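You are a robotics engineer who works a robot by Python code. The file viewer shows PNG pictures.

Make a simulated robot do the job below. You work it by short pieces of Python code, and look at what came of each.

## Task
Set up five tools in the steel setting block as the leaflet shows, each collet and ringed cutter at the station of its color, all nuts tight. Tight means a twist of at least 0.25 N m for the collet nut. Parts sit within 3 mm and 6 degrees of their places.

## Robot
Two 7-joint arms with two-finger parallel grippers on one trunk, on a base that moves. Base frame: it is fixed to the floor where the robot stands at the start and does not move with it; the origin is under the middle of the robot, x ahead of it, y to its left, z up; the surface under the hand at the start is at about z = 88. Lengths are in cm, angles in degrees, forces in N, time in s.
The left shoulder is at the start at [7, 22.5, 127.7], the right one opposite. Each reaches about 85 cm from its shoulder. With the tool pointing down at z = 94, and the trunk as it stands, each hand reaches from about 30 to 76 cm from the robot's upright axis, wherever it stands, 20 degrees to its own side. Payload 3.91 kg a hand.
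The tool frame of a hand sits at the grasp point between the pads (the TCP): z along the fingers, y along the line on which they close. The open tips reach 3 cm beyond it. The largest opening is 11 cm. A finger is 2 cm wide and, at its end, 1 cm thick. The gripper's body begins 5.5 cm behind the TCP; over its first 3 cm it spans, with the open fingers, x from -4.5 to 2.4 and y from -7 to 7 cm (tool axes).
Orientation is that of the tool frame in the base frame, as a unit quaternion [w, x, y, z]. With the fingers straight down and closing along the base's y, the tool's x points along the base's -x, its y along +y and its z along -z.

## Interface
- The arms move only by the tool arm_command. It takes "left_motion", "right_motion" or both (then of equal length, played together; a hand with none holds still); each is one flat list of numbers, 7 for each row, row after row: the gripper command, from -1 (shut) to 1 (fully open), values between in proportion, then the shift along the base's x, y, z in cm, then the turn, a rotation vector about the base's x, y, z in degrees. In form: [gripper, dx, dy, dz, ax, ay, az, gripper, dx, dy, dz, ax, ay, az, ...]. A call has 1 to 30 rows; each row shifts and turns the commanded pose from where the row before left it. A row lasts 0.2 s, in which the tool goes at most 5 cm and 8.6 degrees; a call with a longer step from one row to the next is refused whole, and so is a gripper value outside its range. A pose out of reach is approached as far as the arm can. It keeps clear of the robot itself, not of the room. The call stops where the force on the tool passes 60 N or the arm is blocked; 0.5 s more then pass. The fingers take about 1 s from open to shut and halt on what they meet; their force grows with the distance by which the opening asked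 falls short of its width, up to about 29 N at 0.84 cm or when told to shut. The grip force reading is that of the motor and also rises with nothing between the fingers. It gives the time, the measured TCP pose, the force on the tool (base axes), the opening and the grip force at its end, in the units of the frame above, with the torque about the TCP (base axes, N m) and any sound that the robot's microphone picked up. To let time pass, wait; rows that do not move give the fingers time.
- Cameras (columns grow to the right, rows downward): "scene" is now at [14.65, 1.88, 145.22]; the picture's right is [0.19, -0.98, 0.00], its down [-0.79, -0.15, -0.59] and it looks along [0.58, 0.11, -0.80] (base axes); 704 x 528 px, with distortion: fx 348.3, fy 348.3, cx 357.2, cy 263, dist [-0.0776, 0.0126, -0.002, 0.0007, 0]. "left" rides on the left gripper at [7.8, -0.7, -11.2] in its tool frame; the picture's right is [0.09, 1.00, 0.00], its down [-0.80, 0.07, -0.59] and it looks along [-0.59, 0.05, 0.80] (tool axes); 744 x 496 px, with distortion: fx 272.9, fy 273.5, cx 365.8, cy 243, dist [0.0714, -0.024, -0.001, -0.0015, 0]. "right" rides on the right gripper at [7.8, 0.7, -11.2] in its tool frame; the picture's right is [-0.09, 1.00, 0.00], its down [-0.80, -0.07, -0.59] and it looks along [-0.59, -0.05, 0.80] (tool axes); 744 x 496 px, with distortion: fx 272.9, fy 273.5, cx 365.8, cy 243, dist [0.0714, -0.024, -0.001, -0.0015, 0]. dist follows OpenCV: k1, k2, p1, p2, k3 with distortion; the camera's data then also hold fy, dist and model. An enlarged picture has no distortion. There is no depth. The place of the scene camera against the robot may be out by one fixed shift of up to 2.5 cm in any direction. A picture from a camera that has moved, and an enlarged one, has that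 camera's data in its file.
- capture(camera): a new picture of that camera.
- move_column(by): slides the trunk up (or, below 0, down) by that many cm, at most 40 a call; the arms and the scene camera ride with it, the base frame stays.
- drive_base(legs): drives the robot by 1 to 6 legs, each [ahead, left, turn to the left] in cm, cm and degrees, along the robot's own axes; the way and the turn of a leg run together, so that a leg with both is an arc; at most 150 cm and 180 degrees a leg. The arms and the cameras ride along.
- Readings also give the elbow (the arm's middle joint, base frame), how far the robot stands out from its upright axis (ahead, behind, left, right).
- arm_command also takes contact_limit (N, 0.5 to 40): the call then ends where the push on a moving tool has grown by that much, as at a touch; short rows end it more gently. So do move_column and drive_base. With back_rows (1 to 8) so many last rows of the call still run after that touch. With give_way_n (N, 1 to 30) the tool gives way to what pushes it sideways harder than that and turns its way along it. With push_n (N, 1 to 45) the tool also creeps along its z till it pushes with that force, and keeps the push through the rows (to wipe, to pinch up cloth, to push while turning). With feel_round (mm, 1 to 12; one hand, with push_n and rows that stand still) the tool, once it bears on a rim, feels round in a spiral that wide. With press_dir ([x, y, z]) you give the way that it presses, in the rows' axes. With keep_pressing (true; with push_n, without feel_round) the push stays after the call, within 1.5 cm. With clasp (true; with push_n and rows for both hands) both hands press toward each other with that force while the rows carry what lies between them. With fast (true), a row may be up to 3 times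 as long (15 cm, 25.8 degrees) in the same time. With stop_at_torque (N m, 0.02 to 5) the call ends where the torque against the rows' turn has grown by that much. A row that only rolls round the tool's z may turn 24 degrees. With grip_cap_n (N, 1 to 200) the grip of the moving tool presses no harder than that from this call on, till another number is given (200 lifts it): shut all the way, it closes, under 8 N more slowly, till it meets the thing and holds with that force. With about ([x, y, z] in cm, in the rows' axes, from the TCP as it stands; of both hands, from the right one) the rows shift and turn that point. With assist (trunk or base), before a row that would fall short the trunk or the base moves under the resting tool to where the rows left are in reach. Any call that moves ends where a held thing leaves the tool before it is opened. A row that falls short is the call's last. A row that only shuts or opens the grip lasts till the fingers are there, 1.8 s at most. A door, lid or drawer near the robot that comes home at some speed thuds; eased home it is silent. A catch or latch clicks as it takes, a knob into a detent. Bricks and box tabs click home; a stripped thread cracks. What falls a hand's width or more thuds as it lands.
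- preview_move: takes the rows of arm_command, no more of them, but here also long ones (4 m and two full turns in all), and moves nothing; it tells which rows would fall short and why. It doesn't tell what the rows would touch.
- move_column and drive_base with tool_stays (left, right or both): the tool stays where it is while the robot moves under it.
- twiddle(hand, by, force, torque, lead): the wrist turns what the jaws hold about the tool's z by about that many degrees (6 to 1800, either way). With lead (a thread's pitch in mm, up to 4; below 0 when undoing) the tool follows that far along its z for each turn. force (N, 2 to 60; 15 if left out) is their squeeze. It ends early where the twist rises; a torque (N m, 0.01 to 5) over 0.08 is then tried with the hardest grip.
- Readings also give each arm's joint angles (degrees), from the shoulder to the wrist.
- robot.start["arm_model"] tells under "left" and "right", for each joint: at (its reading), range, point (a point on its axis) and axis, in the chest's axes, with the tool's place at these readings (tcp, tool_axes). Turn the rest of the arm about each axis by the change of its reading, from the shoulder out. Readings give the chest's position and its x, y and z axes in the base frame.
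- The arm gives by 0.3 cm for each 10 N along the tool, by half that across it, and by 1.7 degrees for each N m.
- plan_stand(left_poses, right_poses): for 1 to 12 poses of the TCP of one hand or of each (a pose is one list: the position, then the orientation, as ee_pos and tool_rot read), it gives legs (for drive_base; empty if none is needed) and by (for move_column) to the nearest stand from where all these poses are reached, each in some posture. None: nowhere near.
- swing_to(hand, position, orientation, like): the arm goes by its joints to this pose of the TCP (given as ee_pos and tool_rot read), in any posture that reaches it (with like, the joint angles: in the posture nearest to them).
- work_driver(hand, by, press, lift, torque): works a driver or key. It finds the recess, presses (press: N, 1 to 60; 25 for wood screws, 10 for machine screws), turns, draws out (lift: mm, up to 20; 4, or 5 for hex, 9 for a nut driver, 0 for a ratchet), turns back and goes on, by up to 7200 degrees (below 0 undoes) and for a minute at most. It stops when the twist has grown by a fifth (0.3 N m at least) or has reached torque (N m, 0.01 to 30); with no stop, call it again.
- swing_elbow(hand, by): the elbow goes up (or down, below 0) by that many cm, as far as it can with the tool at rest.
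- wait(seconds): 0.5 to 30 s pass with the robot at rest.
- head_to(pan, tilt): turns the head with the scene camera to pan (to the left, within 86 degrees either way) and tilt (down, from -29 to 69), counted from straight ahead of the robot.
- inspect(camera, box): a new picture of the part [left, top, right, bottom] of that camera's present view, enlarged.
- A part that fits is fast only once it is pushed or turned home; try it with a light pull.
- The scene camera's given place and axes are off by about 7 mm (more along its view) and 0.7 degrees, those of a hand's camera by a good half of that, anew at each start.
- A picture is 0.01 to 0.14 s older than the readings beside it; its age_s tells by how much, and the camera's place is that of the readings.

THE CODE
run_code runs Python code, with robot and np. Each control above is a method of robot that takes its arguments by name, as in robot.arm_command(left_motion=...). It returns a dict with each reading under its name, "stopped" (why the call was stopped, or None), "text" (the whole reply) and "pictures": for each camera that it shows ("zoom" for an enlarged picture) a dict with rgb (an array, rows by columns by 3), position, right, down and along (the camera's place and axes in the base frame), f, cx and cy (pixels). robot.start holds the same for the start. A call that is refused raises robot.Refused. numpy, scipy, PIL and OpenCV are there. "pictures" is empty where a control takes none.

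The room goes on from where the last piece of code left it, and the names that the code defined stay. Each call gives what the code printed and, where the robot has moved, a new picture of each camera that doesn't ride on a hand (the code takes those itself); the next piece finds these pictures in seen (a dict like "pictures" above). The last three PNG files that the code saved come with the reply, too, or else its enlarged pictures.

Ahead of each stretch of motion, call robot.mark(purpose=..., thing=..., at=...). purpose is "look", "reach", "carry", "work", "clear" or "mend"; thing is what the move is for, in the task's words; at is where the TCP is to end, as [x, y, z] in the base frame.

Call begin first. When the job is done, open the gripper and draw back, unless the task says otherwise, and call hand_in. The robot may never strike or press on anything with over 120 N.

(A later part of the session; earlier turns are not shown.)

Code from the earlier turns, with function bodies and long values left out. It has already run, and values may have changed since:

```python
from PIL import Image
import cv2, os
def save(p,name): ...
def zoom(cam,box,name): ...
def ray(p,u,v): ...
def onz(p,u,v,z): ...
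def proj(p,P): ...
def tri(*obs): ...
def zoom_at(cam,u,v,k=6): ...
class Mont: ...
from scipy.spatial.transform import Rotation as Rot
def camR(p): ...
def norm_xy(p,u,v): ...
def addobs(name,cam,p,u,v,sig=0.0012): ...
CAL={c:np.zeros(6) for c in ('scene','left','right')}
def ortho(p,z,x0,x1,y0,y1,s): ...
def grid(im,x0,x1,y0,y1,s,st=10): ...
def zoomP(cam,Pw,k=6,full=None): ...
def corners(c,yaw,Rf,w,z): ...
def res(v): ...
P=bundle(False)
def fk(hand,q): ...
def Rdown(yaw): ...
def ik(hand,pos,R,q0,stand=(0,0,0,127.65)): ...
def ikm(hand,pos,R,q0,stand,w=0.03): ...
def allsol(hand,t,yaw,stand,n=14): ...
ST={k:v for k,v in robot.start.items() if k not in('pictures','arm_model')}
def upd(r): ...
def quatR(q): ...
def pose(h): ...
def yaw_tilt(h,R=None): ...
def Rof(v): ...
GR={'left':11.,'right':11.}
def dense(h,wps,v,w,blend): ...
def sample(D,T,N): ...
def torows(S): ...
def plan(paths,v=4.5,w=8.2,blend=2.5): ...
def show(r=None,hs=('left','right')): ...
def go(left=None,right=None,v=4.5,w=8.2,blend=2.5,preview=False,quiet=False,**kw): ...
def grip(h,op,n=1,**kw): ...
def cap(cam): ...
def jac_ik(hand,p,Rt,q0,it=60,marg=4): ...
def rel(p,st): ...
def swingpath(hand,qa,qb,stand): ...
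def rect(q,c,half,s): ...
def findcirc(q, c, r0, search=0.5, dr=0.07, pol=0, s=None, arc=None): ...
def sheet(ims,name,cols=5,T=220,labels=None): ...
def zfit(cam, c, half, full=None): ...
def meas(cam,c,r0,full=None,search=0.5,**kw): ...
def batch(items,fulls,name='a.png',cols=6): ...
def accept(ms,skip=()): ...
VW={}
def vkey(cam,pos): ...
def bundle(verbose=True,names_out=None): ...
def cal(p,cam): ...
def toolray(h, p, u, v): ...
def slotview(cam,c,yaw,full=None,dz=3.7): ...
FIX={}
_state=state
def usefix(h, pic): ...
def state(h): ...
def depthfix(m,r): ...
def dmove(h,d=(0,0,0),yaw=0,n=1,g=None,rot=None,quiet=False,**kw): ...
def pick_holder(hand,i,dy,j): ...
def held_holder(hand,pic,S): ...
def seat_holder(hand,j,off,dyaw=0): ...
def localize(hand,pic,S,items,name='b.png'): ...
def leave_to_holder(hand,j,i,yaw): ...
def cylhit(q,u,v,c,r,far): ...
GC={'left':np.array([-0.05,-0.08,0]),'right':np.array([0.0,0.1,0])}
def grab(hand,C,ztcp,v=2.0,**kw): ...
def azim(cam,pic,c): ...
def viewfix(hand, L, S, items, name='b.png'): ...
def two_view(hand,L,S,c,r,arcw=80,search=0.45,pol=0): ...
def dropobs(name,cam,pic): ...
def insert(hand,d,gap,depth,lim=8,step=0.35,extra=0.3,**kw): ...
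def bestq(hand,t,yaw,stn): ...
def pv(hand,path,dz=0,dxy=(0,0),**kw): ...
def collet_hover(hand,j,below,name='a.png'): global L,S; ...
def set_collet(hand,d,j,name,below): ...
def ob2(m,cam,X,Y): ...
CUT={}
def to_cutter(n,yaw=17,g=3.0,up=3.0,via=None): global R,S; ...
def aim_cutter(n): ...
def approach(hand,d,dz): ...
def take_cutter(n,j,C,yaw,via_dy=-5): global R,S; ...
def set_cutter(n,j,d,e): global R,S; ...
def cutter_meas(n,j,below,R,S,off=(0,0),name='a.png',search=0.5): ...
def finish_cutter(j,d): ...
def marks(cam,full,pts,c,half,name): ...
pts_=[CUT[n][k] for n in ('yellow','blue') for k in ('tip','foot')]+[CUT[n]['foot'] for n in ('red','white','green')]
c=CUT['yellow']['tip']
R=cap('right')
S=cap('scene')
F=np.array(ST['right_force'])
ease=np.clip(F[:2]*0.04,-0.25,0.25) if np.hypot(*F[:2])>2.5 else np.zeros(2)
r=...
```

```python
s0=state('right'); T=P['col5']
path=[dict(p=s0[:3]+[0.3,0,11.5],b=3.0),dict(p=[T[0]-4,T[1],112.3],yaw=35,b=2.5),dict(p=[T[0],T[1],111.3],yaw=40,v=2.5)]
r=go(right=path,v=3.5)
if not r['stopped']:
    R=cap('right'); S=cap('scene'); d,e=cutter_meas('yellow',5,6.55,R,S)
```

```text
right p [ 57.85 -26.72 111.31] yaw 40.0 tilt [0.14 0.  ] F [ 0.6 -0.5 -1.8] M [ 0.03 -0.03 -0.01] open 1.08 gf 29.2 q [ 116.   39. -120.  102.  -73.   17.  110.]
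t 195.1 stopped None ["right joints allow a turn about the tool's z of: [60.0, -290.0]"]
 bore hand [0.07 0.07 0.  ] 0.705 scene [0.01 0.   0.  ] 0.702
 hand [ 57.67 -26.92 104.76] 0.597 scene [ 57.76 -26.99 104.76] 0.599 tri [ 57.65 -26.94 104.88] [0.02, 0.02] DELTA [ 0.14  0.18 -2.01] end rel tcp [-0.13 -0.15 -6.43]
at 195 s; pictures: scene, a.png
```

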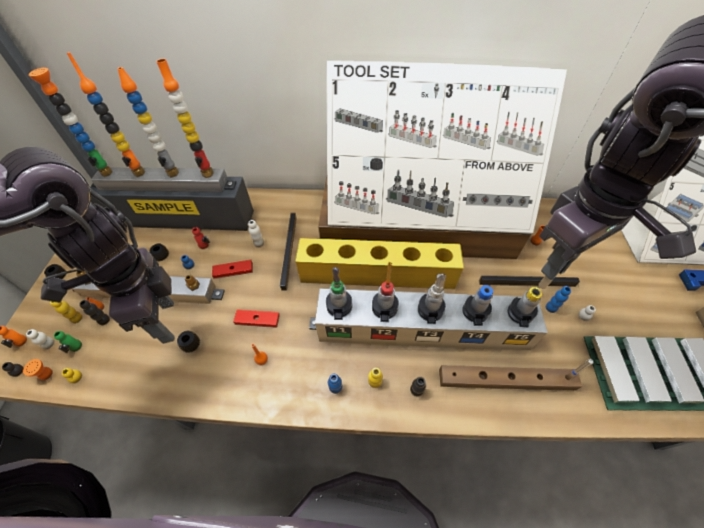

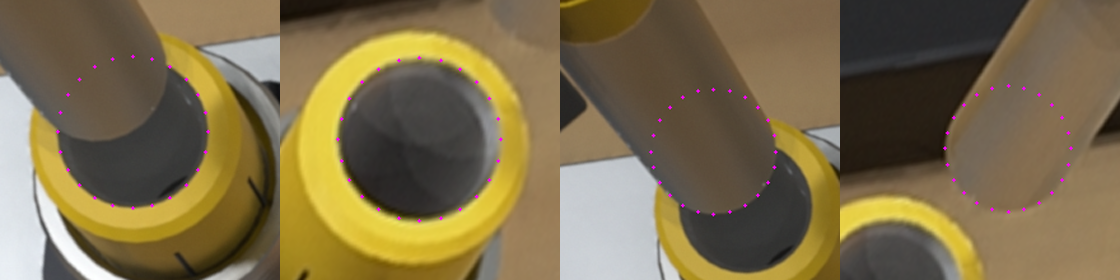

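```python
ok,d,e=set_cutter('yellow',5,d,e); print(ok)
```

```text
right p [ 57.84 -26.48 109.97] yaw 40.0 tilt [0.14 0.  ] F [ 0.  -0.1  0.4] M [0.01 0.   0.02] open 1.08 gf 29.2 q [ 114.   39. -120.  102.  -72.   15.  111.]
 bore hand [-0.02 -0.1   0.  ] 0.704 scene [-0.  0.  0.] 0.705
 hand [ 57.75 -26.73 103.54] 0.596 scene [ 57.7  -26.67 103.54] 0.586 tri [ 57.77 -26.71 103.45] [0.01, 0.01] DELTA [ 0.01 -0.04 -0.58] end rel tcp [-0.09 -0.34 -6.52]
right p [ 57.83 -26.52 106.3 ] yaw 40.0 tilt [ 0.16 -0.04] F [-0.2 -0.3  1.2] M [0.   0.01 0.01] open 1.08 gf 28.9 q [ 110.   38. -122.  101.  -68.   12.  111.]
stopped: stopped in row 13 (right hand): the forc went down 3.67 of 3.73 []
True
at 200 s; pictures: scene, a.png, b.png, c.png
```

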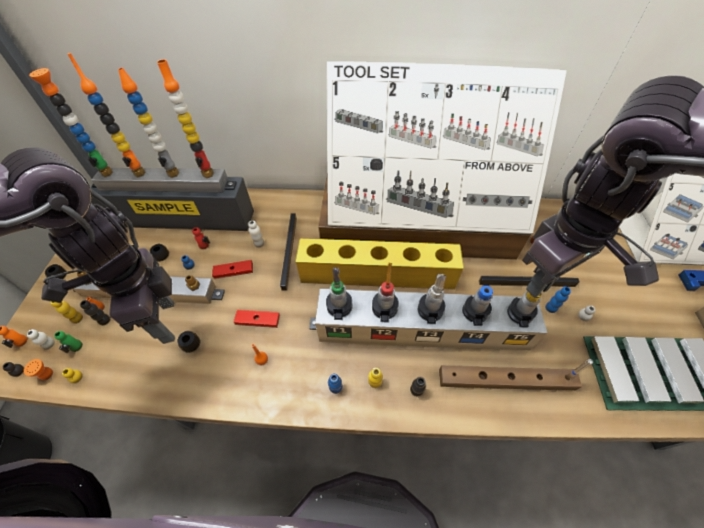

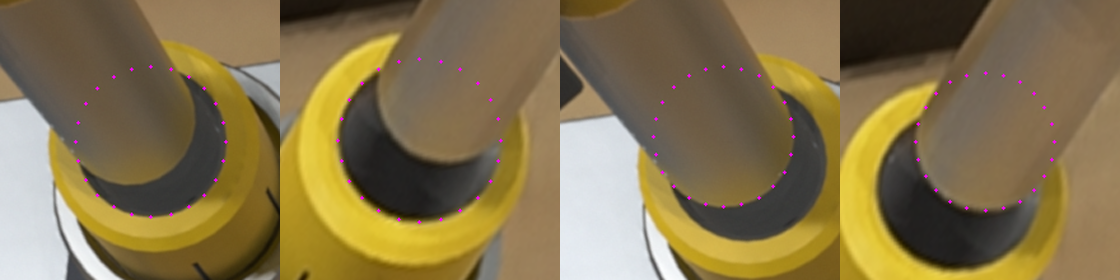

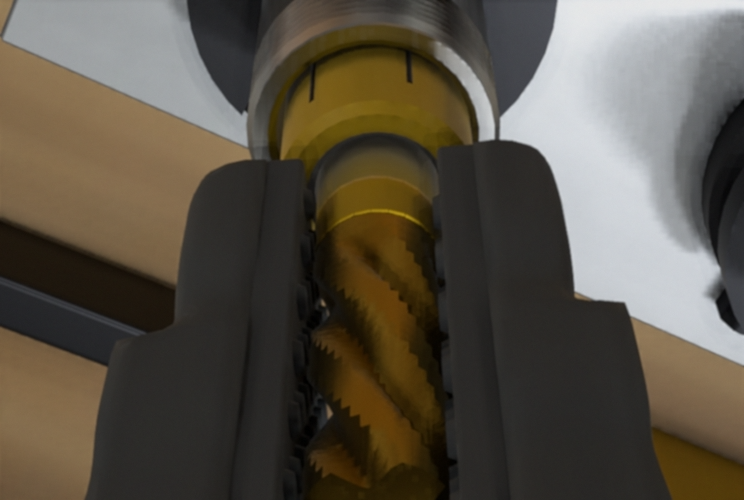

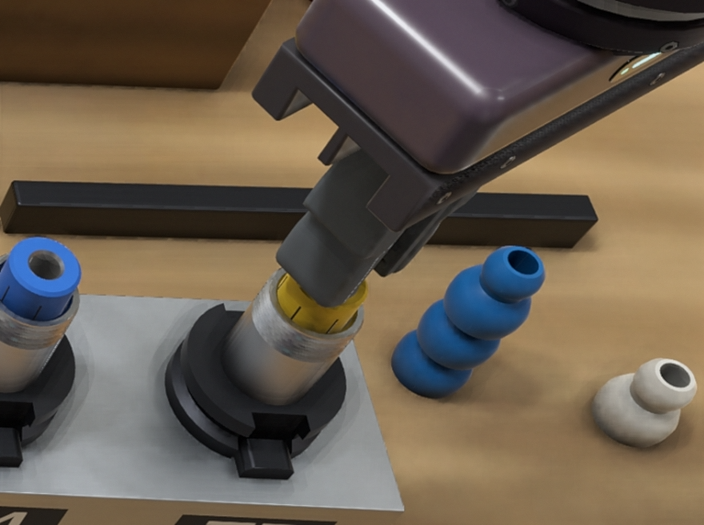

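```python
robot.mark(purpose='clear',thing='yellow-ringed cutter at T5',at=[57.8,-26.6,113])
grip('right',2.8)
zc=to_cutter('blue',yaw=22,g=2.8,up=6.8,via=[dict(p=[52,-33.5,111.5],yaw=28,b=3.5)])
C=aim_cutter('blue')
```

```text
right p [ 57.9  -26.64 106.17] yaw 40.0 tilt [0.14 0.  ] F [-0.8 -0.7  0.1] M [0.01 0.   0.03] open 2.83 gf 0.0 q [ 110.   38. -122.  101.  -68.   12.  111.]
t 200.2 stopped None ['left_mean force: [0.04, -0.36, 0.05]', 'right_mean force: [0.11, 0.49, 0.7]', "right joints allow a turn about the tool's z of: [60.0, -290.0]"]
   8 rows; every row is in reach
right p [ 49.5  -36.6  102.72] yaw 22.4 tilt [0.04 0.01] F [ 0.   0.4 -0.2] M [ 0.02 -0.02  0.  ] open 2.83 gf 0.1 q [ 112.   62. -128.  116.  -69.    1.  118.]
t 202.1 stopped None ["right joints allow a turn about the tool's z of: [50.0, -290.0]"]
tip 375.8 385.9
ring 371.2 205.8
foot 370.0 141.3
foot [ 49.49 -36.56  90.63] 0.49366034906121087 ring [ 49.65 -36.5   93.15] 0.3923120593172292 prior [ 49.54 -36.49  90.56]
at 202 s; pictures: scene, a.png, b.png
```

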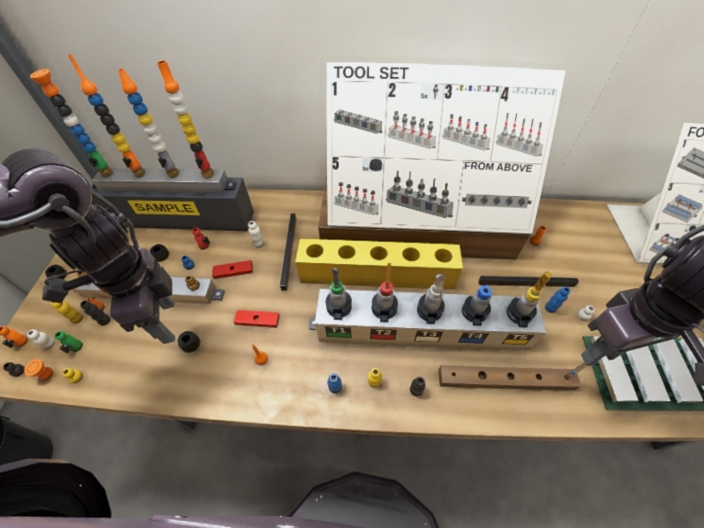

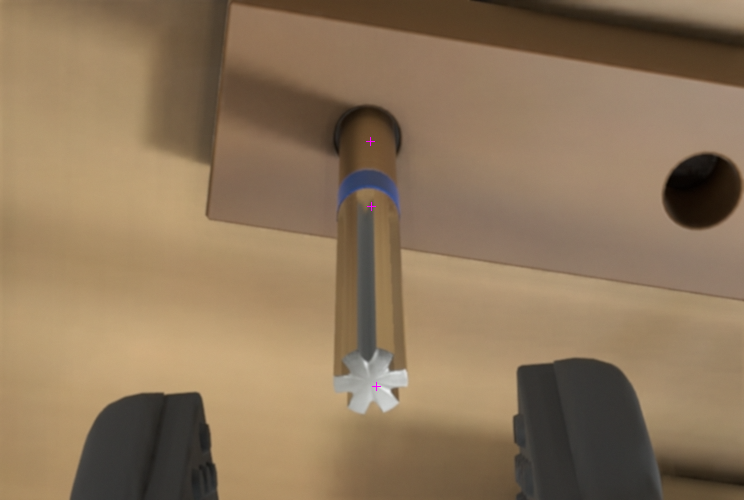

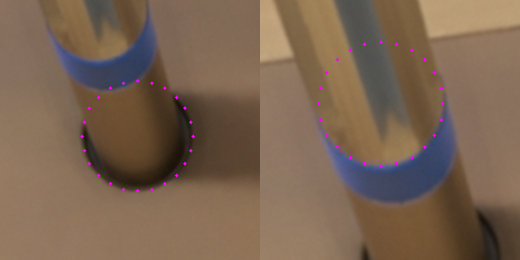

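```python
grab('right',np.array([49.57,-36.53]),95.55); s0=state('right'); T=P['col4']; F=np.array(ST['right_force'])
ease=np.r_[np.clip(F[:2]*0.04,-0.25,0.25),0] if np.hypot(*F[:2])>2.5 else np.zeros(3)
FIX['right']=(ST['time'],np.r_[s0[:3],s0[3],0,0])
path=[dict(p=s0[:3]+ease+[0,0,0.4],v=1.0,b=0.1),dict(p=s0[:3]+ease+[0,0,3.0],v=1.5,b=0.5),dict(p=s0[:3]+[0,1,13.5],b=3.5),dict(p=[T[0]-4.5,T[1]-2,112.4],yaw=50,b=2.5),dict(p=[T[0],T[1],111.3],yaw=55,v=2.5)]
t=pv('right',path+[dict(p=[T[0],T[1],106.5])],v=3.5)
if 'every row' in t and 0.55<ST['right_opening']<0.9:
    robot.mark(purpose='carry',thing='blue-ringed cutter to station T4',at=[T[0],T[1],106.3])
    r=go(right=path,v=3.5)
    if not r['stopped']:
        R=cap('right'); S=cap('scene'); d,e=cutter_meas('blue',4,6.55,R,S)
```

```text
right p [ 49.48 -36.48  95.56] yaw 21.9 tilt [-0.1   0.03] F [-0.4 -3.1  2.3] M [-0.17  0.01 -0.02] open 0.7 gf 28.5 q [  98.   59. -126.  110.  -61.   -6.  116.]
t 204.8 stopped None ['left_mean force: [0.08, -0.03, -0.09]', 'right_mean force: [0.18, -0.85, 0.19]', "right joints allow a turn about the tool's z of: [60.0, -290.0]"]
   14 rows; every row is in reach
right p [ 56.64 -18.79 111.31] yaw 55.4 tilt [-0.12  0.04] F [-0.4  0.4  0.3] M [-0.02  0.01 -0.02] open 0.7 gf 29.0 q [ 114.   28. -116.  102.  -72.   18.  106.]
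t 208.6 stopped None ["right joints allow a turn about the tool's z of: [70.0, -290.0]"]
 bore hand [-0.06 -0.05  0.  ] 0.505 scene [-0.02 -0.02  0.  ] 0.503
 hand [ 56.7  -18.83 104.76] 0.392 scene [ 56.68 -18.78 104.76] 0.405 tri [ 56.72 -18.8  104.69] [0.0, 0.0] DELTA [-0.03 -0.05 -1.82] end rel tcp [ 0.02 -0.07 -6.62]
at 209 s; pictures: scene, a.png
```

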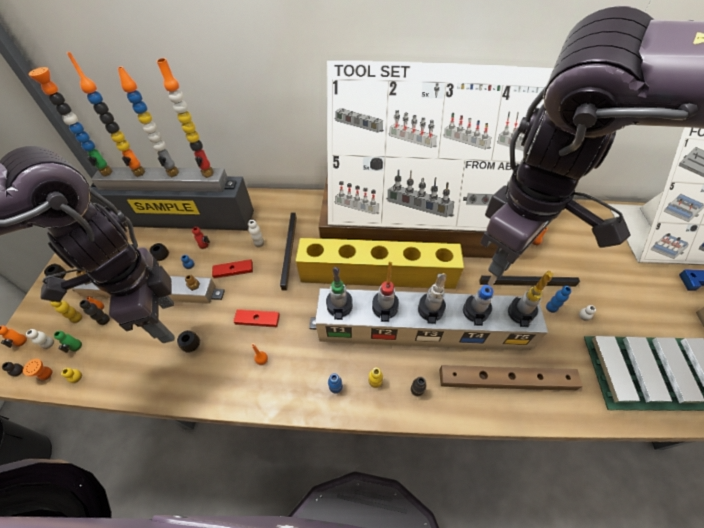

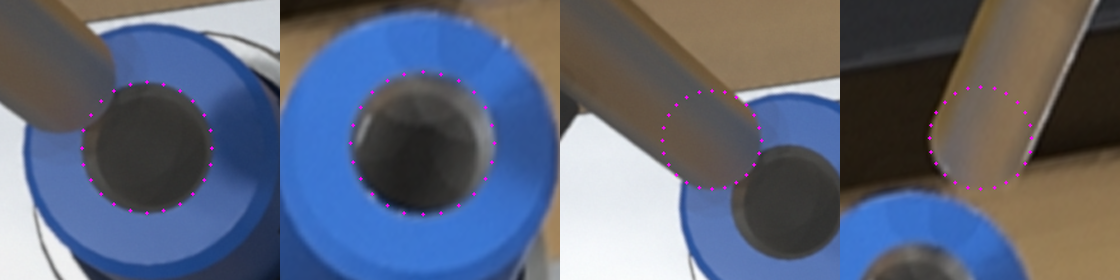

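```python
ok,d,e=set_cutter('blue',4,d,e); print(ok)
```

```text
right p [ 56.72 -18.74 109.99] yaw 55.4 tilt [-0.12  0.04] F [-0.3 -0.7 -1.7] M [ 0.03 -0.01  0.01] open 0.7 gf 29.4 q [ 113.   28. -118.  102.  -70.   17.  107.]
 bore hand [ 0.03 -0.01  0.  ] 0.504 scene [-0. -0.  0.] 0.506
 hand [ 56.67 -18.83 103.37] 0.400 scene [ 56.68 -18.87 103.37] 0.377 tri [ 56.65 -18.85 103.42] [0.01, 0.01] DELTA [ 0.05  0.   -0.55] end rel tcp [-0.04 -0.12 -6.57]
right p [ 56.85 -18.69 106.24] yaw 55.4 tilt [-0.08  0.06] F [-1.1 -0.8  2.7] M [0.   0.07 0.02] open 0.7 gf 29.1 q [ 109.   27. -119.  100.  -67.   13.  106.]
stopped: stopped in row 13 (right hand): the forc went down 3.75 of 3.70 []
True
at 213 s; pictures: scene, a.png, b.png, c.png
```

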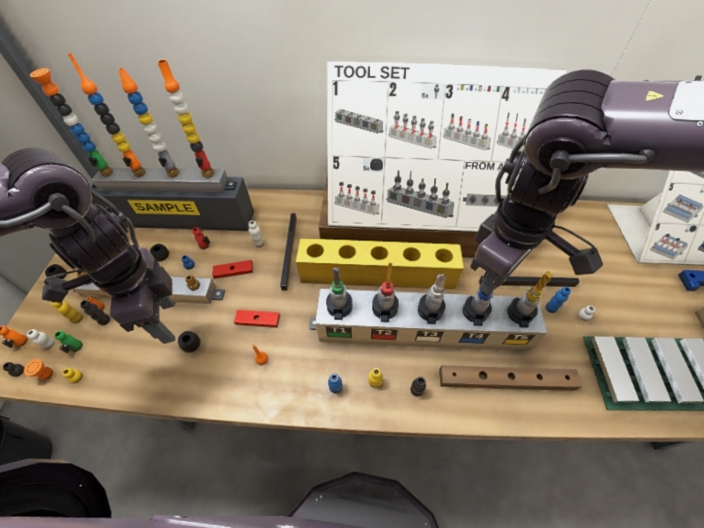

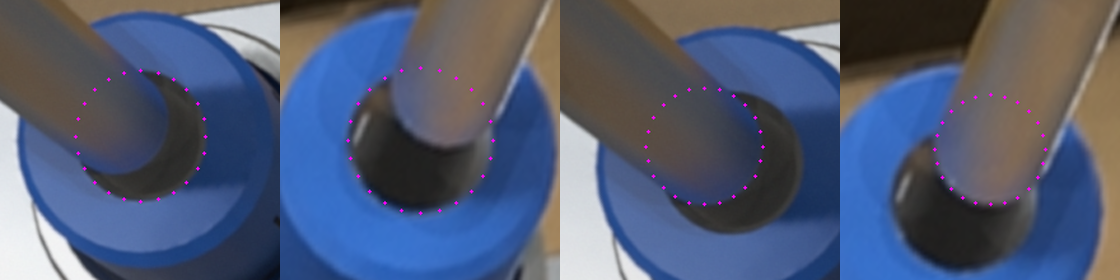

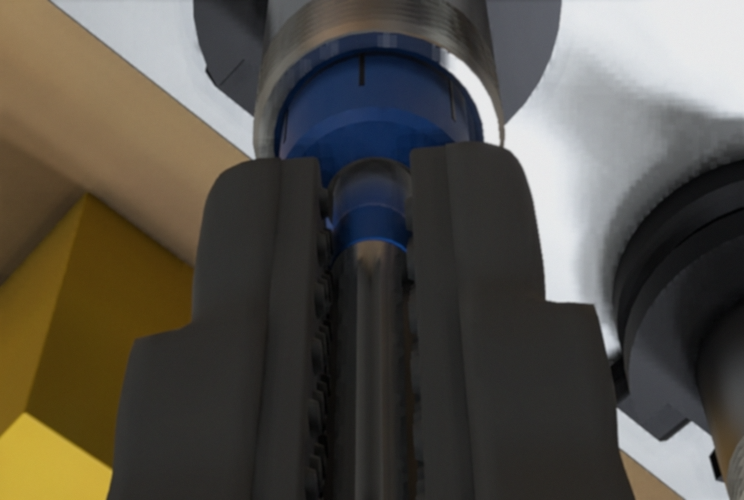

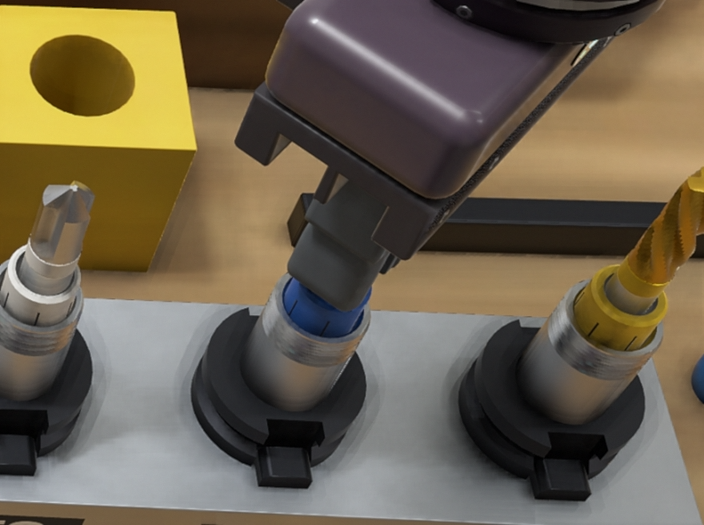

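```python
P['nutE']=onz(cal(cap('scene'),'scene'),53,269,90.8); print(P['nutE'],P['nutB'],P['nutC'],P['nutD'])
cur=np.array(ST['robot x, y, heading'],float)
def virt(path,stand,dz=0):
    out=[]
    for w in path:
        p=np.array(w['p'],float); a=np.radians(cur[2]-stand[2]); d=p[:2]-stand[:2]
        q=cur[:2]+np.array([np.cos(a)*d[0]-np.sin(a)*d[1],np.sin(a)*d[0]+np.cos(a)*d[1]]); w2=dict(w,p=[q[0],q[1],p[2]-dz])
        if 'yaw' in w: w2['yaw']=w['yaw']+cur[2]-stand[2]
        out.append(w2)
    return out
def loop(n,j,yawp=-40):
    c=P[n]; T=P['col%d'%j]
    return [dict(p=[50,22,112],yaw=-60,b=6),dict(p=[c[0]-2,c[1]-4,102],yaw=yawp,b=4),dict(p=[c[0],c[1],92],b=0),dict(p=[c[0],c[1],100],b=3),dict(p=[50,22,113],b=6),dict(p=[T[0]-2,T[1]+2,115],yaw=-90),dict(p=[T[0],T[1],114.5]),dict(p=[T[0],T[1],104.5])]
for stand,jobs in (((11,-6,-20),(('nutB',5),('nutB',4))),((12,-9,-12),(('nutB',5),('nutB',4))),((12,14,-20),(('nutC',3),('nutD',1),('nutE',2))),((14,13,-10),(('nutC',3),('nutD',1),('nutE',2)))):
    for n,j in jobs:
        print(stand,n,j); pv('left',virt(loop(n,j),np.array(stand,float)))
```

```text
[52.15 71.28 90.8 ] [62.3  49.79 90.8 ] [59.2  62.94 90.8 ] [62.62 73.56 90.8 ]
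(11, -6, -20) nutB 5
   17 rows; left hand would fall short: row 14, 15, 16, 17 (row 14: joint 1, 2 at its end (1 is at the shoulder); short by 2.4 cm and 2.0 degrees; the last pose i
(11, -6, -20) nutB 4
   17 rows; left hand would fall short: row 15, 16, 17 (row 15: joint 1, 2 at its end (1 is at the shoulder); short by 8.1 cm and 9.0 degrees; another posture of 
(12, -9, -12) nutB 5
   17 rows; left hand would fall short: row 14, 15, 16, 17 (row 14: joint 1, 2 at its end (1 is at the shoulder); short by 5.7 cm and 6.0 degrees; no clear postur
(12, -9, -12) nutB 4
   16 rows; left hand would fall short: row 14, 15, 16 (row 14: joint 1, 2 at its end (1 is at the shoulder); short by 6.5 cm and 8.0 degrees; another posture of 
(12, 14, -20) nutC 3
   19 rows; left hand would fall short: row 4, 5, 6, 7, 8, 9, 10, 11, 12, 17, 18, 19 (row 4: joint 3, 5 at its end (1 is at the shoulder); short by 5.1 cm and 2.0
(12, 14, -20) nutD 1
   21 rows; left hand would fall short: row 4, 5, 6, 7, 8, 9, 10, 11, 12, 13, 14, 15 (row 4: joint 3, 5 at its end (1 is at the shoulder); short by 4.8 cm and 2.0
(12, 14, -20) nutE 2
   20 rows; left hand would fall short: row 4, 5, 6, 7, 8, 9, 10, 11, 12, 13, 14 (row 4: joint 3, 4, 5 at its end (1 is at the shoulder); short by 6.6 cm and 3.0 
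(14, 13, -10) nutC 3
   19 rows; left hand would fall short: row 6, 7, 17, 18, 19 (row 6: joint 3, 5 at its end (1 is at the shoulder); short by 5.8 cm and 3.0 degrees; no clear postu
(14, 13, -10) nutD 1
   21 rows; left hand would fall short: row 6, 7, 8, 9, 10, 18, 19, 20, 21 (row 6: joint 3, 5 at its end (1 is at the shoulder); short by 7.7 cm and 3.0 degrees; 
(14, 13, -10) nutE 2
   20 rows; left hand would fall short: row 5, 6, 7, 8, 9, 10, 11, 12, 13, 19, 20 (row 5: joint 3, 5 at its end (1 is at the shoulder); short by 4.1 cm and 2.0 de
at 213 s; pictures: scene
```

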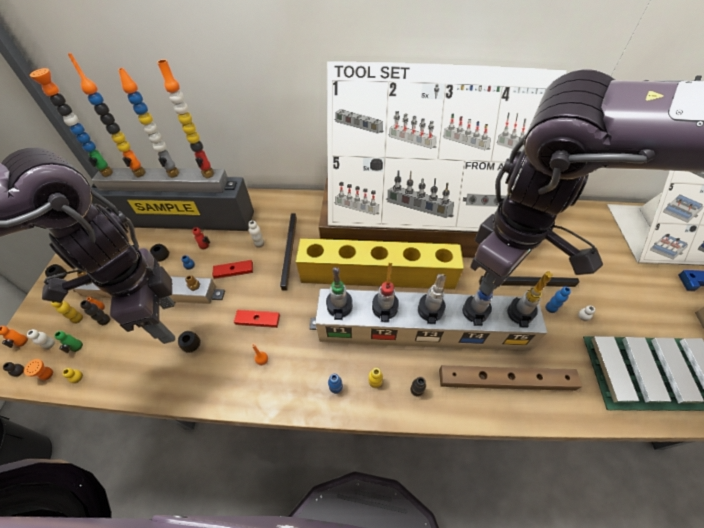

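```python
def pv(hand,path,dz=0,dxy=(0,0),full=False,**kw):
    pp=[dict(w,p=np.array(w['p'],float)-[dxy[0],dxy[1],dz]) for w in path]
    S=plan({hand:pp},kw.get('v',4.5),8.2,2.5)[hand]
    if len(S)>31: S=S[np.unique(np.round(np.linspace(0,len(S)-1,31)).astype(int))]
    R=torows(S); r=robot.preview_move(**{hand+'_motion':[float(x) for x in R.ravel()]}); t=r['text']; print('  ',len(R),'rows;',t[:260 if full else 130]); return t
def loop(n,j,yawp=-30):
    c=P[n]; T=P['col%d'%j]
    return [dict(p=[T[0]-4,T[1]+14,113],yaw=-60,b=6),dict(p=[c[0]-6,c[1]-22,106],yaw=yawp,b=6),dict(p=[c[0]-1,c[1]-3,101],b=3),dict(p=[c[0],c[1],92],b=0),dict(p=[c[0],c[1],100],b=2),dict(p=[c[0]-6,c[1]-22,106],b=6),dict(p=[T[0]-4,T[1]+14,115],yaw=-80,b=5),dict(p=[T[0],T[1],114.5],yaw=-90),dict(p=[T[0],T[1],104.5])]
for stand,n,j in (((13,-9,0),'nutB',4),((14,-1,0),'nutC',3),((14,7,0),'nutE',2),((14,15,0),'nutD',1)):
    for dz in (0,-3,3):
        print(stand,n,j,dz); pv('left',virt(loop(n,j),np.array(stand,float),dz))
```

```text
(13, -9, 0) nutB 4 0
   30 rows; left hand would fall short: row 27, 28, 29, 30 (row 27: the arm would meet the other arm; short by 1.4 cm and 1.0 degrees; the las
(13, -9, 0) nutB 4 -3
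   30 rows; left hand would fall short: row 27, 28, 29, 30 (row 27: the arm would meet the other arm; short by 1.3 cm and 1.0 degrees; the las
(13, -9, 0) nutB 4 3
   30 rows; left hand would fall short: row 27, 28, 29, 30 (row 27: the arm would meet the other arm; short by 1.2 cm and 1.0 degrees; no clea
(14, -1, 0) nutC 3 0
   30 rows; left hand would fall short: row 28, 29, 30 (row 28: the arm would meet the other arm; short by 4.1 cm and 3.0 degrees; the last po
(14, -1, 0) nutC 3 -3
   30 rows; left hand would fall short: row 28, 29, 30 (row 28: the arm would meet the other arm; short by 3.9 cm and 3.0 degrees; the last po
(14, -1, 0) nutC 3 3
   30 rows; left hand would fall short: row 28, 29, 30 (row 28: the arm would meet the other arm; short by 3.3 cm and 2.0 degrees; the last po
(14, 7, 0) nutE 2 0
   30 rows; left hand would fall short: row 10, 11, 12, 13, 14, 15, 16, 17, 18, 19, 20, 21, 28, 29, 30 (row 10: joint 3, 5 at its end (1 is at
(14, 7, 0) nutE 2 -3
   30 rows; left hand would fall short: row 10, 11, 12, 13, 14, 15, 16, 17, 18, 19, 20, 21, 28, 29, 30 (row 10: joint 3, 5 at its end (1 is at
(14, 7, 0) nutE 2 3
   30 rows; left hand would fall short: row 28, 29, 30 (row 28: the arm would meet the other arm; short by 1.9 cm and 1.0 degrees; the last po
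(14, 15, 0) nutD 1 0
   30 rows; left hand would fall short: row 28, 29, 30 (row 28: the arm would meet the other arm; short by 1.1 cm and 1.0 degrees; another pos
(14, 15, 0) nutD 1 -3
   30 rows; left hand would fall short: row 28, 29, 30 (row 28: the arm would meet the other arm; short by 2.3 cm and 2.0 degrees; another pos
(14, 15, 0) nutD 1 3
   30 rows; left hand would fall short: row 28, 30 (row 28: the arm would meet the other arm; short by 0.8 cm and 1.0 degrees; the last pose i
at 213 s; pictures: scene
```

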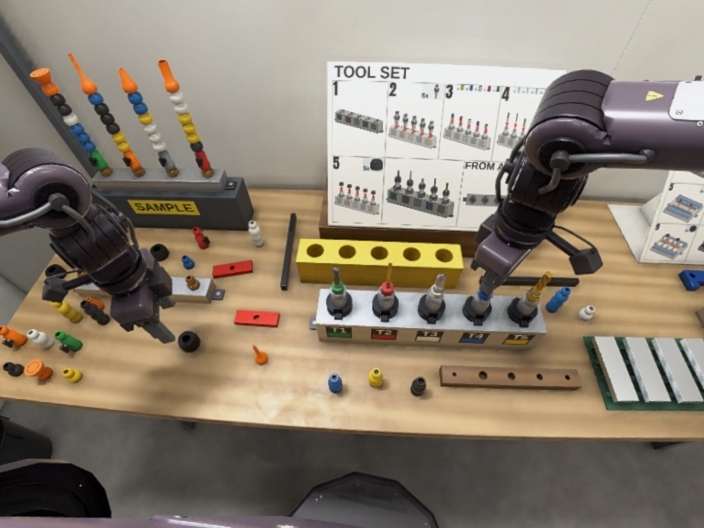

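```python
s0=state('right')
path=[dict(p=s0[:3]+[0,0,8.0],b=1.5),dict(p=[52,-32,115.5],b=4),dict(p=[49,-44,115.5],yaw=35,g=6)]
t=pv('right',path)
if 'every row' in t:
    robot.mark(purpose='clear',thing='blue-ringed cutter at T4',at=[49,-44,115.5])
    grip('right',2.6); go(right=path)
    L=cap('left'); S=cap('scene'); R=cap('right')
    ms_=batch([('nutA','left',P['nutA'],0.81,dict(dr=0.03)),('nutA','scene',P['nutA'],0.81,dict(dr=0.03))],{'left':L,'scene':S},'b.png')
    zn_=zoomP('left',P['nutA']-[0,0,1],6,L); save(zn_,'a.png')
    zt=zoom('scene',[315,235,565,345],'c.png')
```

```text
9 rows; every row is in reach
right p [ 56.85 -18.64 106.31] yaw 55.4 tilt [-0.1  0.1] F [-0.5  0.6 -0.6] M [-0.01  0.01 -0.02] open 2.6 gf 0.0 q [ 109.   27. -119.  100.  -67.   13.  106.]
t 213.8 stopped None ['left_mean force: [0.02, 0.03, -0.33]', 'right_mean force: [-0.48, -0.17, 0.97]', "right joints allow a turn about the tool's z of: [70.0, -290.0]"]
right p [ 48.8  -43.98 115.58] yaw 34.9 tilt [0. 0.] F [-0.3  0.5  0.3] M [-0.05 -0.02 -0.02] open 6.03 gf 0.1 q [ 149.   70. -145.  116.  -84.   16.   93.]
t 216.7 stopped None ["right joints allow a turn about the tool's z of: [70.0, -260.0]"]
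0 nutA left [43.49 32.67 90.79] d [-0.01  0.02] r 0.815 ok 0.98
1 nutA scene [43.51 32.64 90.79] d [ 0.02 -0.02] r 0.814 ok 0.97
at 217 s; pictures: scene, b.png, a.png, c.png
```

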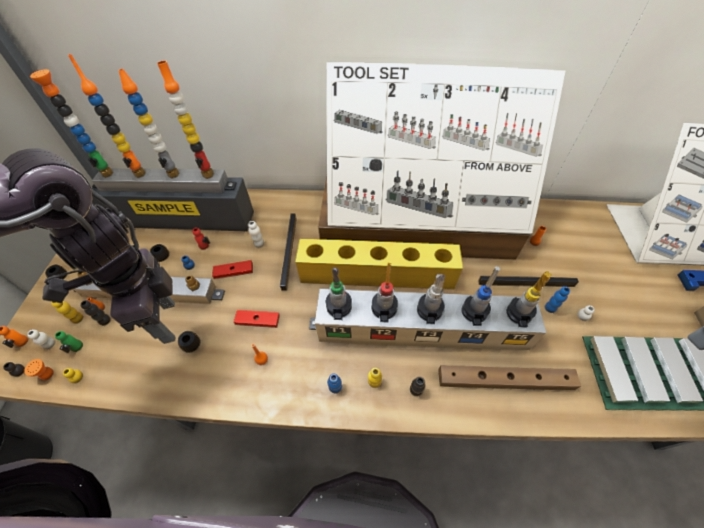

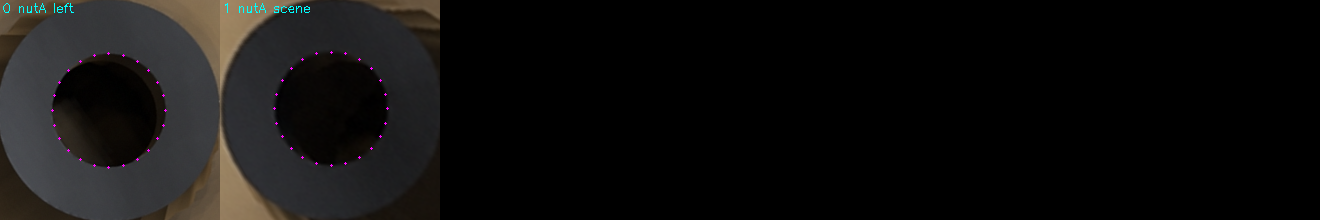

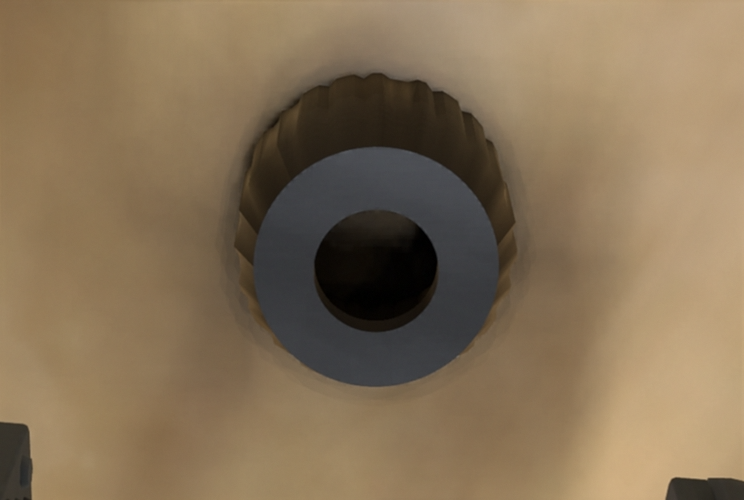

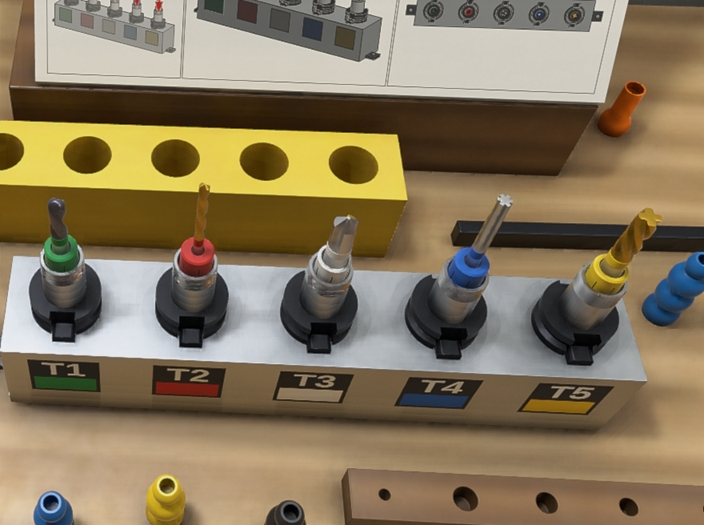

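```python
c=ms_[0]['C']; q=cal(zn_,'left')
print('top r',np.linalg.norm(onz(q,498,266,c[2])-c),'bottom',cylhit(q,376,73,c,1.93,False),'plate',cylhit(q,376,321,c,0.815,True)[2]-c[2])
q=cal(zt,'scene')
for j,uv in zip((1,2,3,4,5),((55,203),(204,186),(348,221),(505,201),(651,217))):
    o,d_=ray(q,*uv); T=P['col%d'%j]; t=((T[:2]-o[:2])@d_[:2])/(d_[:2]@d_[:2]); print(j,o+d_*t,T)
m=Mont(400,3)
for n in ('nutA','nutB','nutE'):
    cc=P[n]-[0,0,1]; z=zoomP('scene',cc,6,S); z=dict(z,rgb=np.clip(255*(z['rgb']/255.)**0.55,0,255).astype(np.uint8)); m.addz(z,proj(cal(z,'scene'),cc)[0],n,up=2.4)
m.save('a.png'); mn=m
save(zoomP('scene',state('left')[:3]+[0,0,3],4,S),'b.png')
print(CAL['left'][:3],np.degrees(CAL['left'][3:]))
zf=zoom('left',[290,150,440,250],'c.png')
```

```text
top r 1.5916946927026778 bottom [42.39 34.26 88.66] plate -0.3607628095882802
1 [ 53.18   5.04 107.14] [ 53.2    4.97 102.75]
2 [ 54.38  -3.   109.18] [ 54.38  -3.01 102.75]
3 [ 55.45 -11.06 106.59] [ 55.46 -10.98 102.75]
4 [ 56.69 -18.85 108.83] [ 56.69 -18.85 102.75]
5 [ 57.79 -26.75 107.95] [ 57.78 -26.76 102.75]
[0.13 0.06 0.06] [-0.07  0.03 -0.04]
at 217 s; pictures: a.png, b.png, c.png
```

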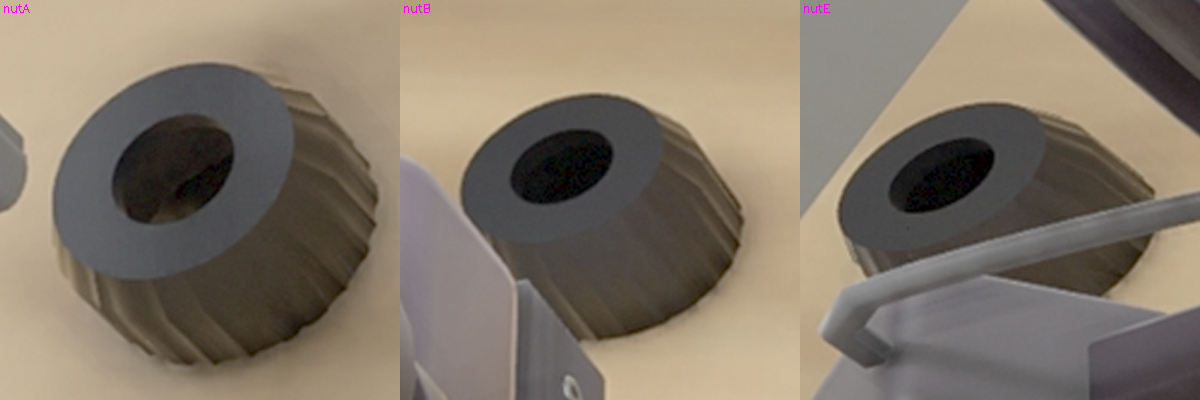

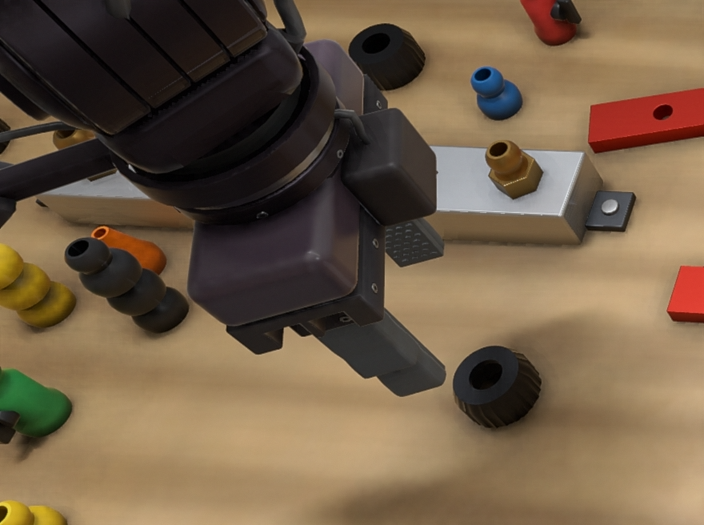

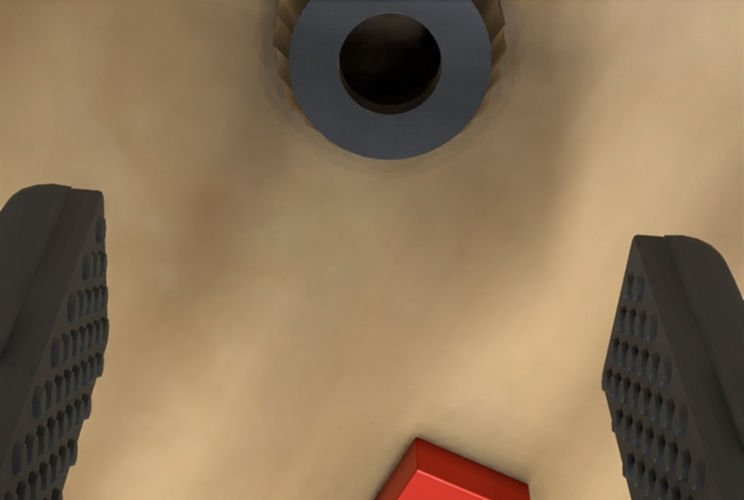

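```python
for uv in ((102,192),(636,237)):
    o,d_=toolray('left',zf,*uv); print(o,o+d_*(3-o[2])/d_[2])
# the near finger's tip in the scene view, tied to the nut's hole
zs_=zoomP('scene',state('left')[:3]+[-1,-2,-3],6,S); q=cal(zs_,'scene'); q['position']=q['position']-(ms_[1]['C']-ms_[0]['C'])
pos,Rt=pose('left'); im=np.ascontiguousarray(zs_['rgb']).copy(); im=np.clip(255*(im/255.)**0.6,0,255).astype(np.uint8); im=cv2.resize(im,None,fx=2,fy=2,interpolation=cv2.INTER_CUBIC)
for y in (-ST['left_opening']/2-0.1,-ST['left_opening']/2-1.1):
    pts_=proj(q,[pos+Rt@np.array([x,y,z]) for x,z in ((1,0),(1,3),(-1,3),(-1,0))])*2+0.5
    cv2.polylines(im,[np.round(pts_*8).astype(np.int32)],False,(255,0,255),1,cv2.LINE_AA,3)
Image.fromarray(im[250:800,400:1000]).save('a.png')
```

```text
[  7.91  -0.55 -11.25] [ 0.89 -3.05  3.  ]
[  7.91  -0.55 -11.25] [0.88 3.11 3.  ]
at 217 s; pictures: a.png
```

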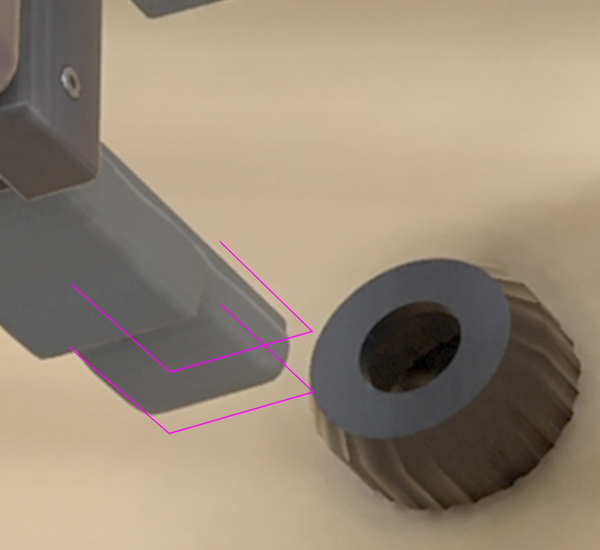

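```python
a_,b_=np.radians(5.05),np.radians(36.4)
def mount(sg):
    r_=np.array([sg*np.sin(a_),np.cos(a_),0]); al=np.array([-np.sin(b_)*np.cos(a_),sg*np.sin(b_)*np.sin(a_),np.cos(b_)]); return np.stack([r_,np.cross(al,r_),al],1)
MR={'left':mount(1),'right':mount(-1)}; MP={'left':np.array([7.8,-0.7,-11.2]),'right':np.array([7.8,0.7,-11.2])}
def hp(hand,pic):
    c=np.array(pic['position'],float); V=VW.get(vkey(hand,c),np.zeros(6)); Rt=Rot.from_rotvec(V[3:]).as_matrix()@camR(pic)@MR[hand].T
    return c+V[:3]-Rt@MP[hand],Rt
def camfix(hand,pic):
    p,Rt=hp(hand,pic); y,t=yaw_tilt(hand,Rt); t=(t+yaw_tilt(hand)[1])/2; FIX[hand]=(ST['time'],np.r_[p,y,t]); print('cam pose',FIX[hand][1],'reading',_state(hand)[:6]); return p,Rt
def intool(hand,pic,X):
    p,Rt=hp(hand,pic); return Rt.T@(np.array(X)-p)
GC['left']=np.array([-0.07,0.0,0])
camfix('left',L); C=depthfix(ms_[0],0.813); print(C)
robot.mark(purpose='reach',thing='collet nut for T5',at=[C[0],C[1],91.65])
zt_=C[2]+0.87
R_=pose('left')[1]; t=np.r_[C[:2],0]-R_@GC['left']
go(left=[dict(p=[t[0],t[1],97.0],g=5.4,v=3),dict(p=[t[0],t[1],94.3],v=2.5)],blend=0.6)
L=cap('left'); camfix('left',L); m=meas('left',C,0.81,L,dr=0.03); C=depthfix(m,0.813); print(m['C'],m['r'],C,intool('left',L,C)); save(m['z'],'a.png')
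```

```text
cam pose [ 43.19  32.47 100.6  -60.2   -0.03  -0.16] reading [ 43.25  32.33 100.51 -60.26   0.04  -0.16]
[43.48 32.68 90.84]
left p [43.58 32.7  94.16] yaw -60.3 tilt [-0.04  0.02] F [-0.2  0.2 -0.5] M [-0.02 -0.03  0.03] open 5.46 gf 0.1 q [  95.   83. -125.  111.  -62.  -10.   55.]
t 217.9 stopped None ["left joints allow a turn about the tool's z of: [230.0, -110.0]"]
cam pose [ 43.43  32.61  94.23 -60.17  -0.14  -0.01] reading [ 43.58  32.7   94.16 -60.26  -0.1    0.06]
[43.49 32.63 90.84] 0.8121365760456867 [43.49 32.62 90.82] [-0.01  0.06  3.4 ]
at 218 s; pictures: scene, a.png
```

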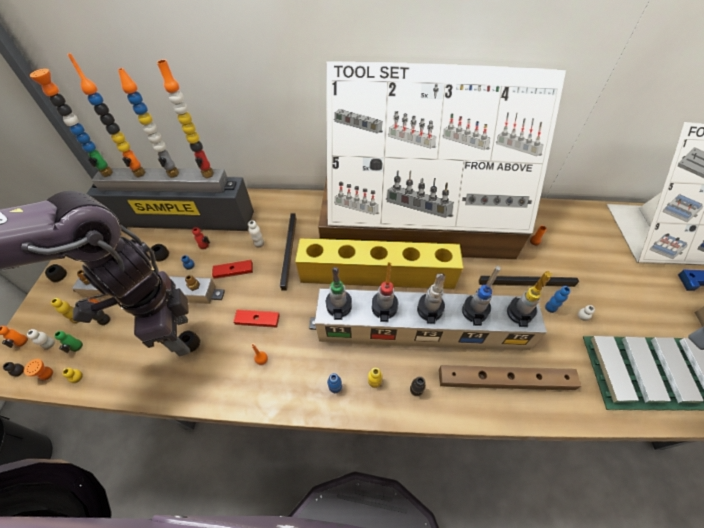

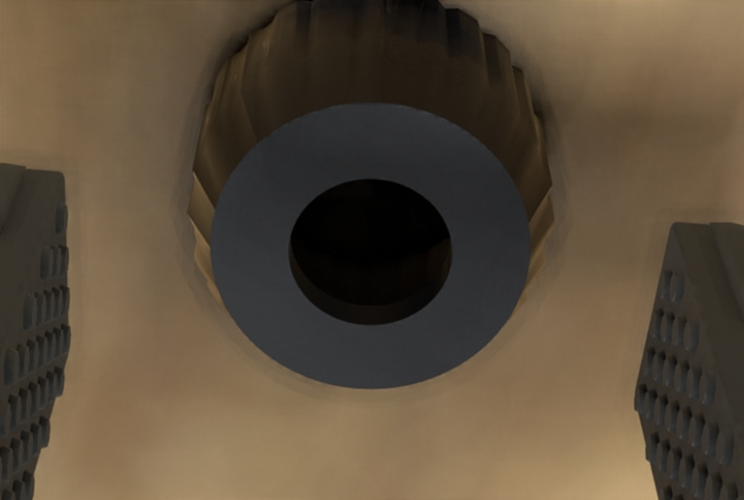

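```python
def nut_in_hand(pic=None,zt=0.9,name=None):
    pic=pic or cap('left'); p,Rt=hp('left',pic); m=meas('left',p+Rt@np.array([0,0,zt]),0.81,pic,dr=0.04,pol=1); C=depthfix(m,0.813)
    m2=meas('left',C,1.592,pic,search=0.15,dr=0.02); C2=depthfix(m2,1.595)
    print(' nut top in tool',intool('left',pic,C),'by outer edge',intool('left',pic,C2),'r %.3f %.3f'%(m['r'],m2['r']))
    if name: save(m2['z'],name)
    return intool('left',pic,C)
def grab_nut(X,zt):
    R_=pose('left')[1]; d=R_@(np.array(X)-GC['left']-[0,0,zt]); g=float(GR['left']/5.5-1)
    rows=[g,d[0]*0.7,d[1]*0.7,d[2]*0.4,0,0,0, g,d[0]*0.3,d[1]*0.3,d[2]*0.4,0,0,0, g,0,0,d[2]*0.2,0,0,0]
    upd(robot.arm_command(left_motion=[float(x) for x in rows])); grip('left',0); return nut_in_hand(zt=zt,name='a.png')
NX=grab_nut(intool('left',L,C),0.85)
save(zoomP('scene',P['nutA'],6),'b.png')
```

```text
left p [43.64 32.84 91.7 ] yaw -60.3 tilt [-0.02 -0.04] F [-1.4 -0.2  0.6] M [0.02 0.   0.  ] open 3.72 gf 29.2 q [  89.   81. -123.  108.  -57.  -10.   54.]
t 220.4 stopped None ['left_mean force: [-0.14, 0.07, 0.09]', 'right_mean force: [0.05, -0.03, -0.23]', "left joints allow a turn about the tool's z of: [230.0, -120.0]"]
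 nut top in tool [-0.02 -0.02  0.9 ] by outer edge [-0.02 -0.02  0.91] r 0.810 1.594
at 220 s; pictures: scene, a.png, b.png
```

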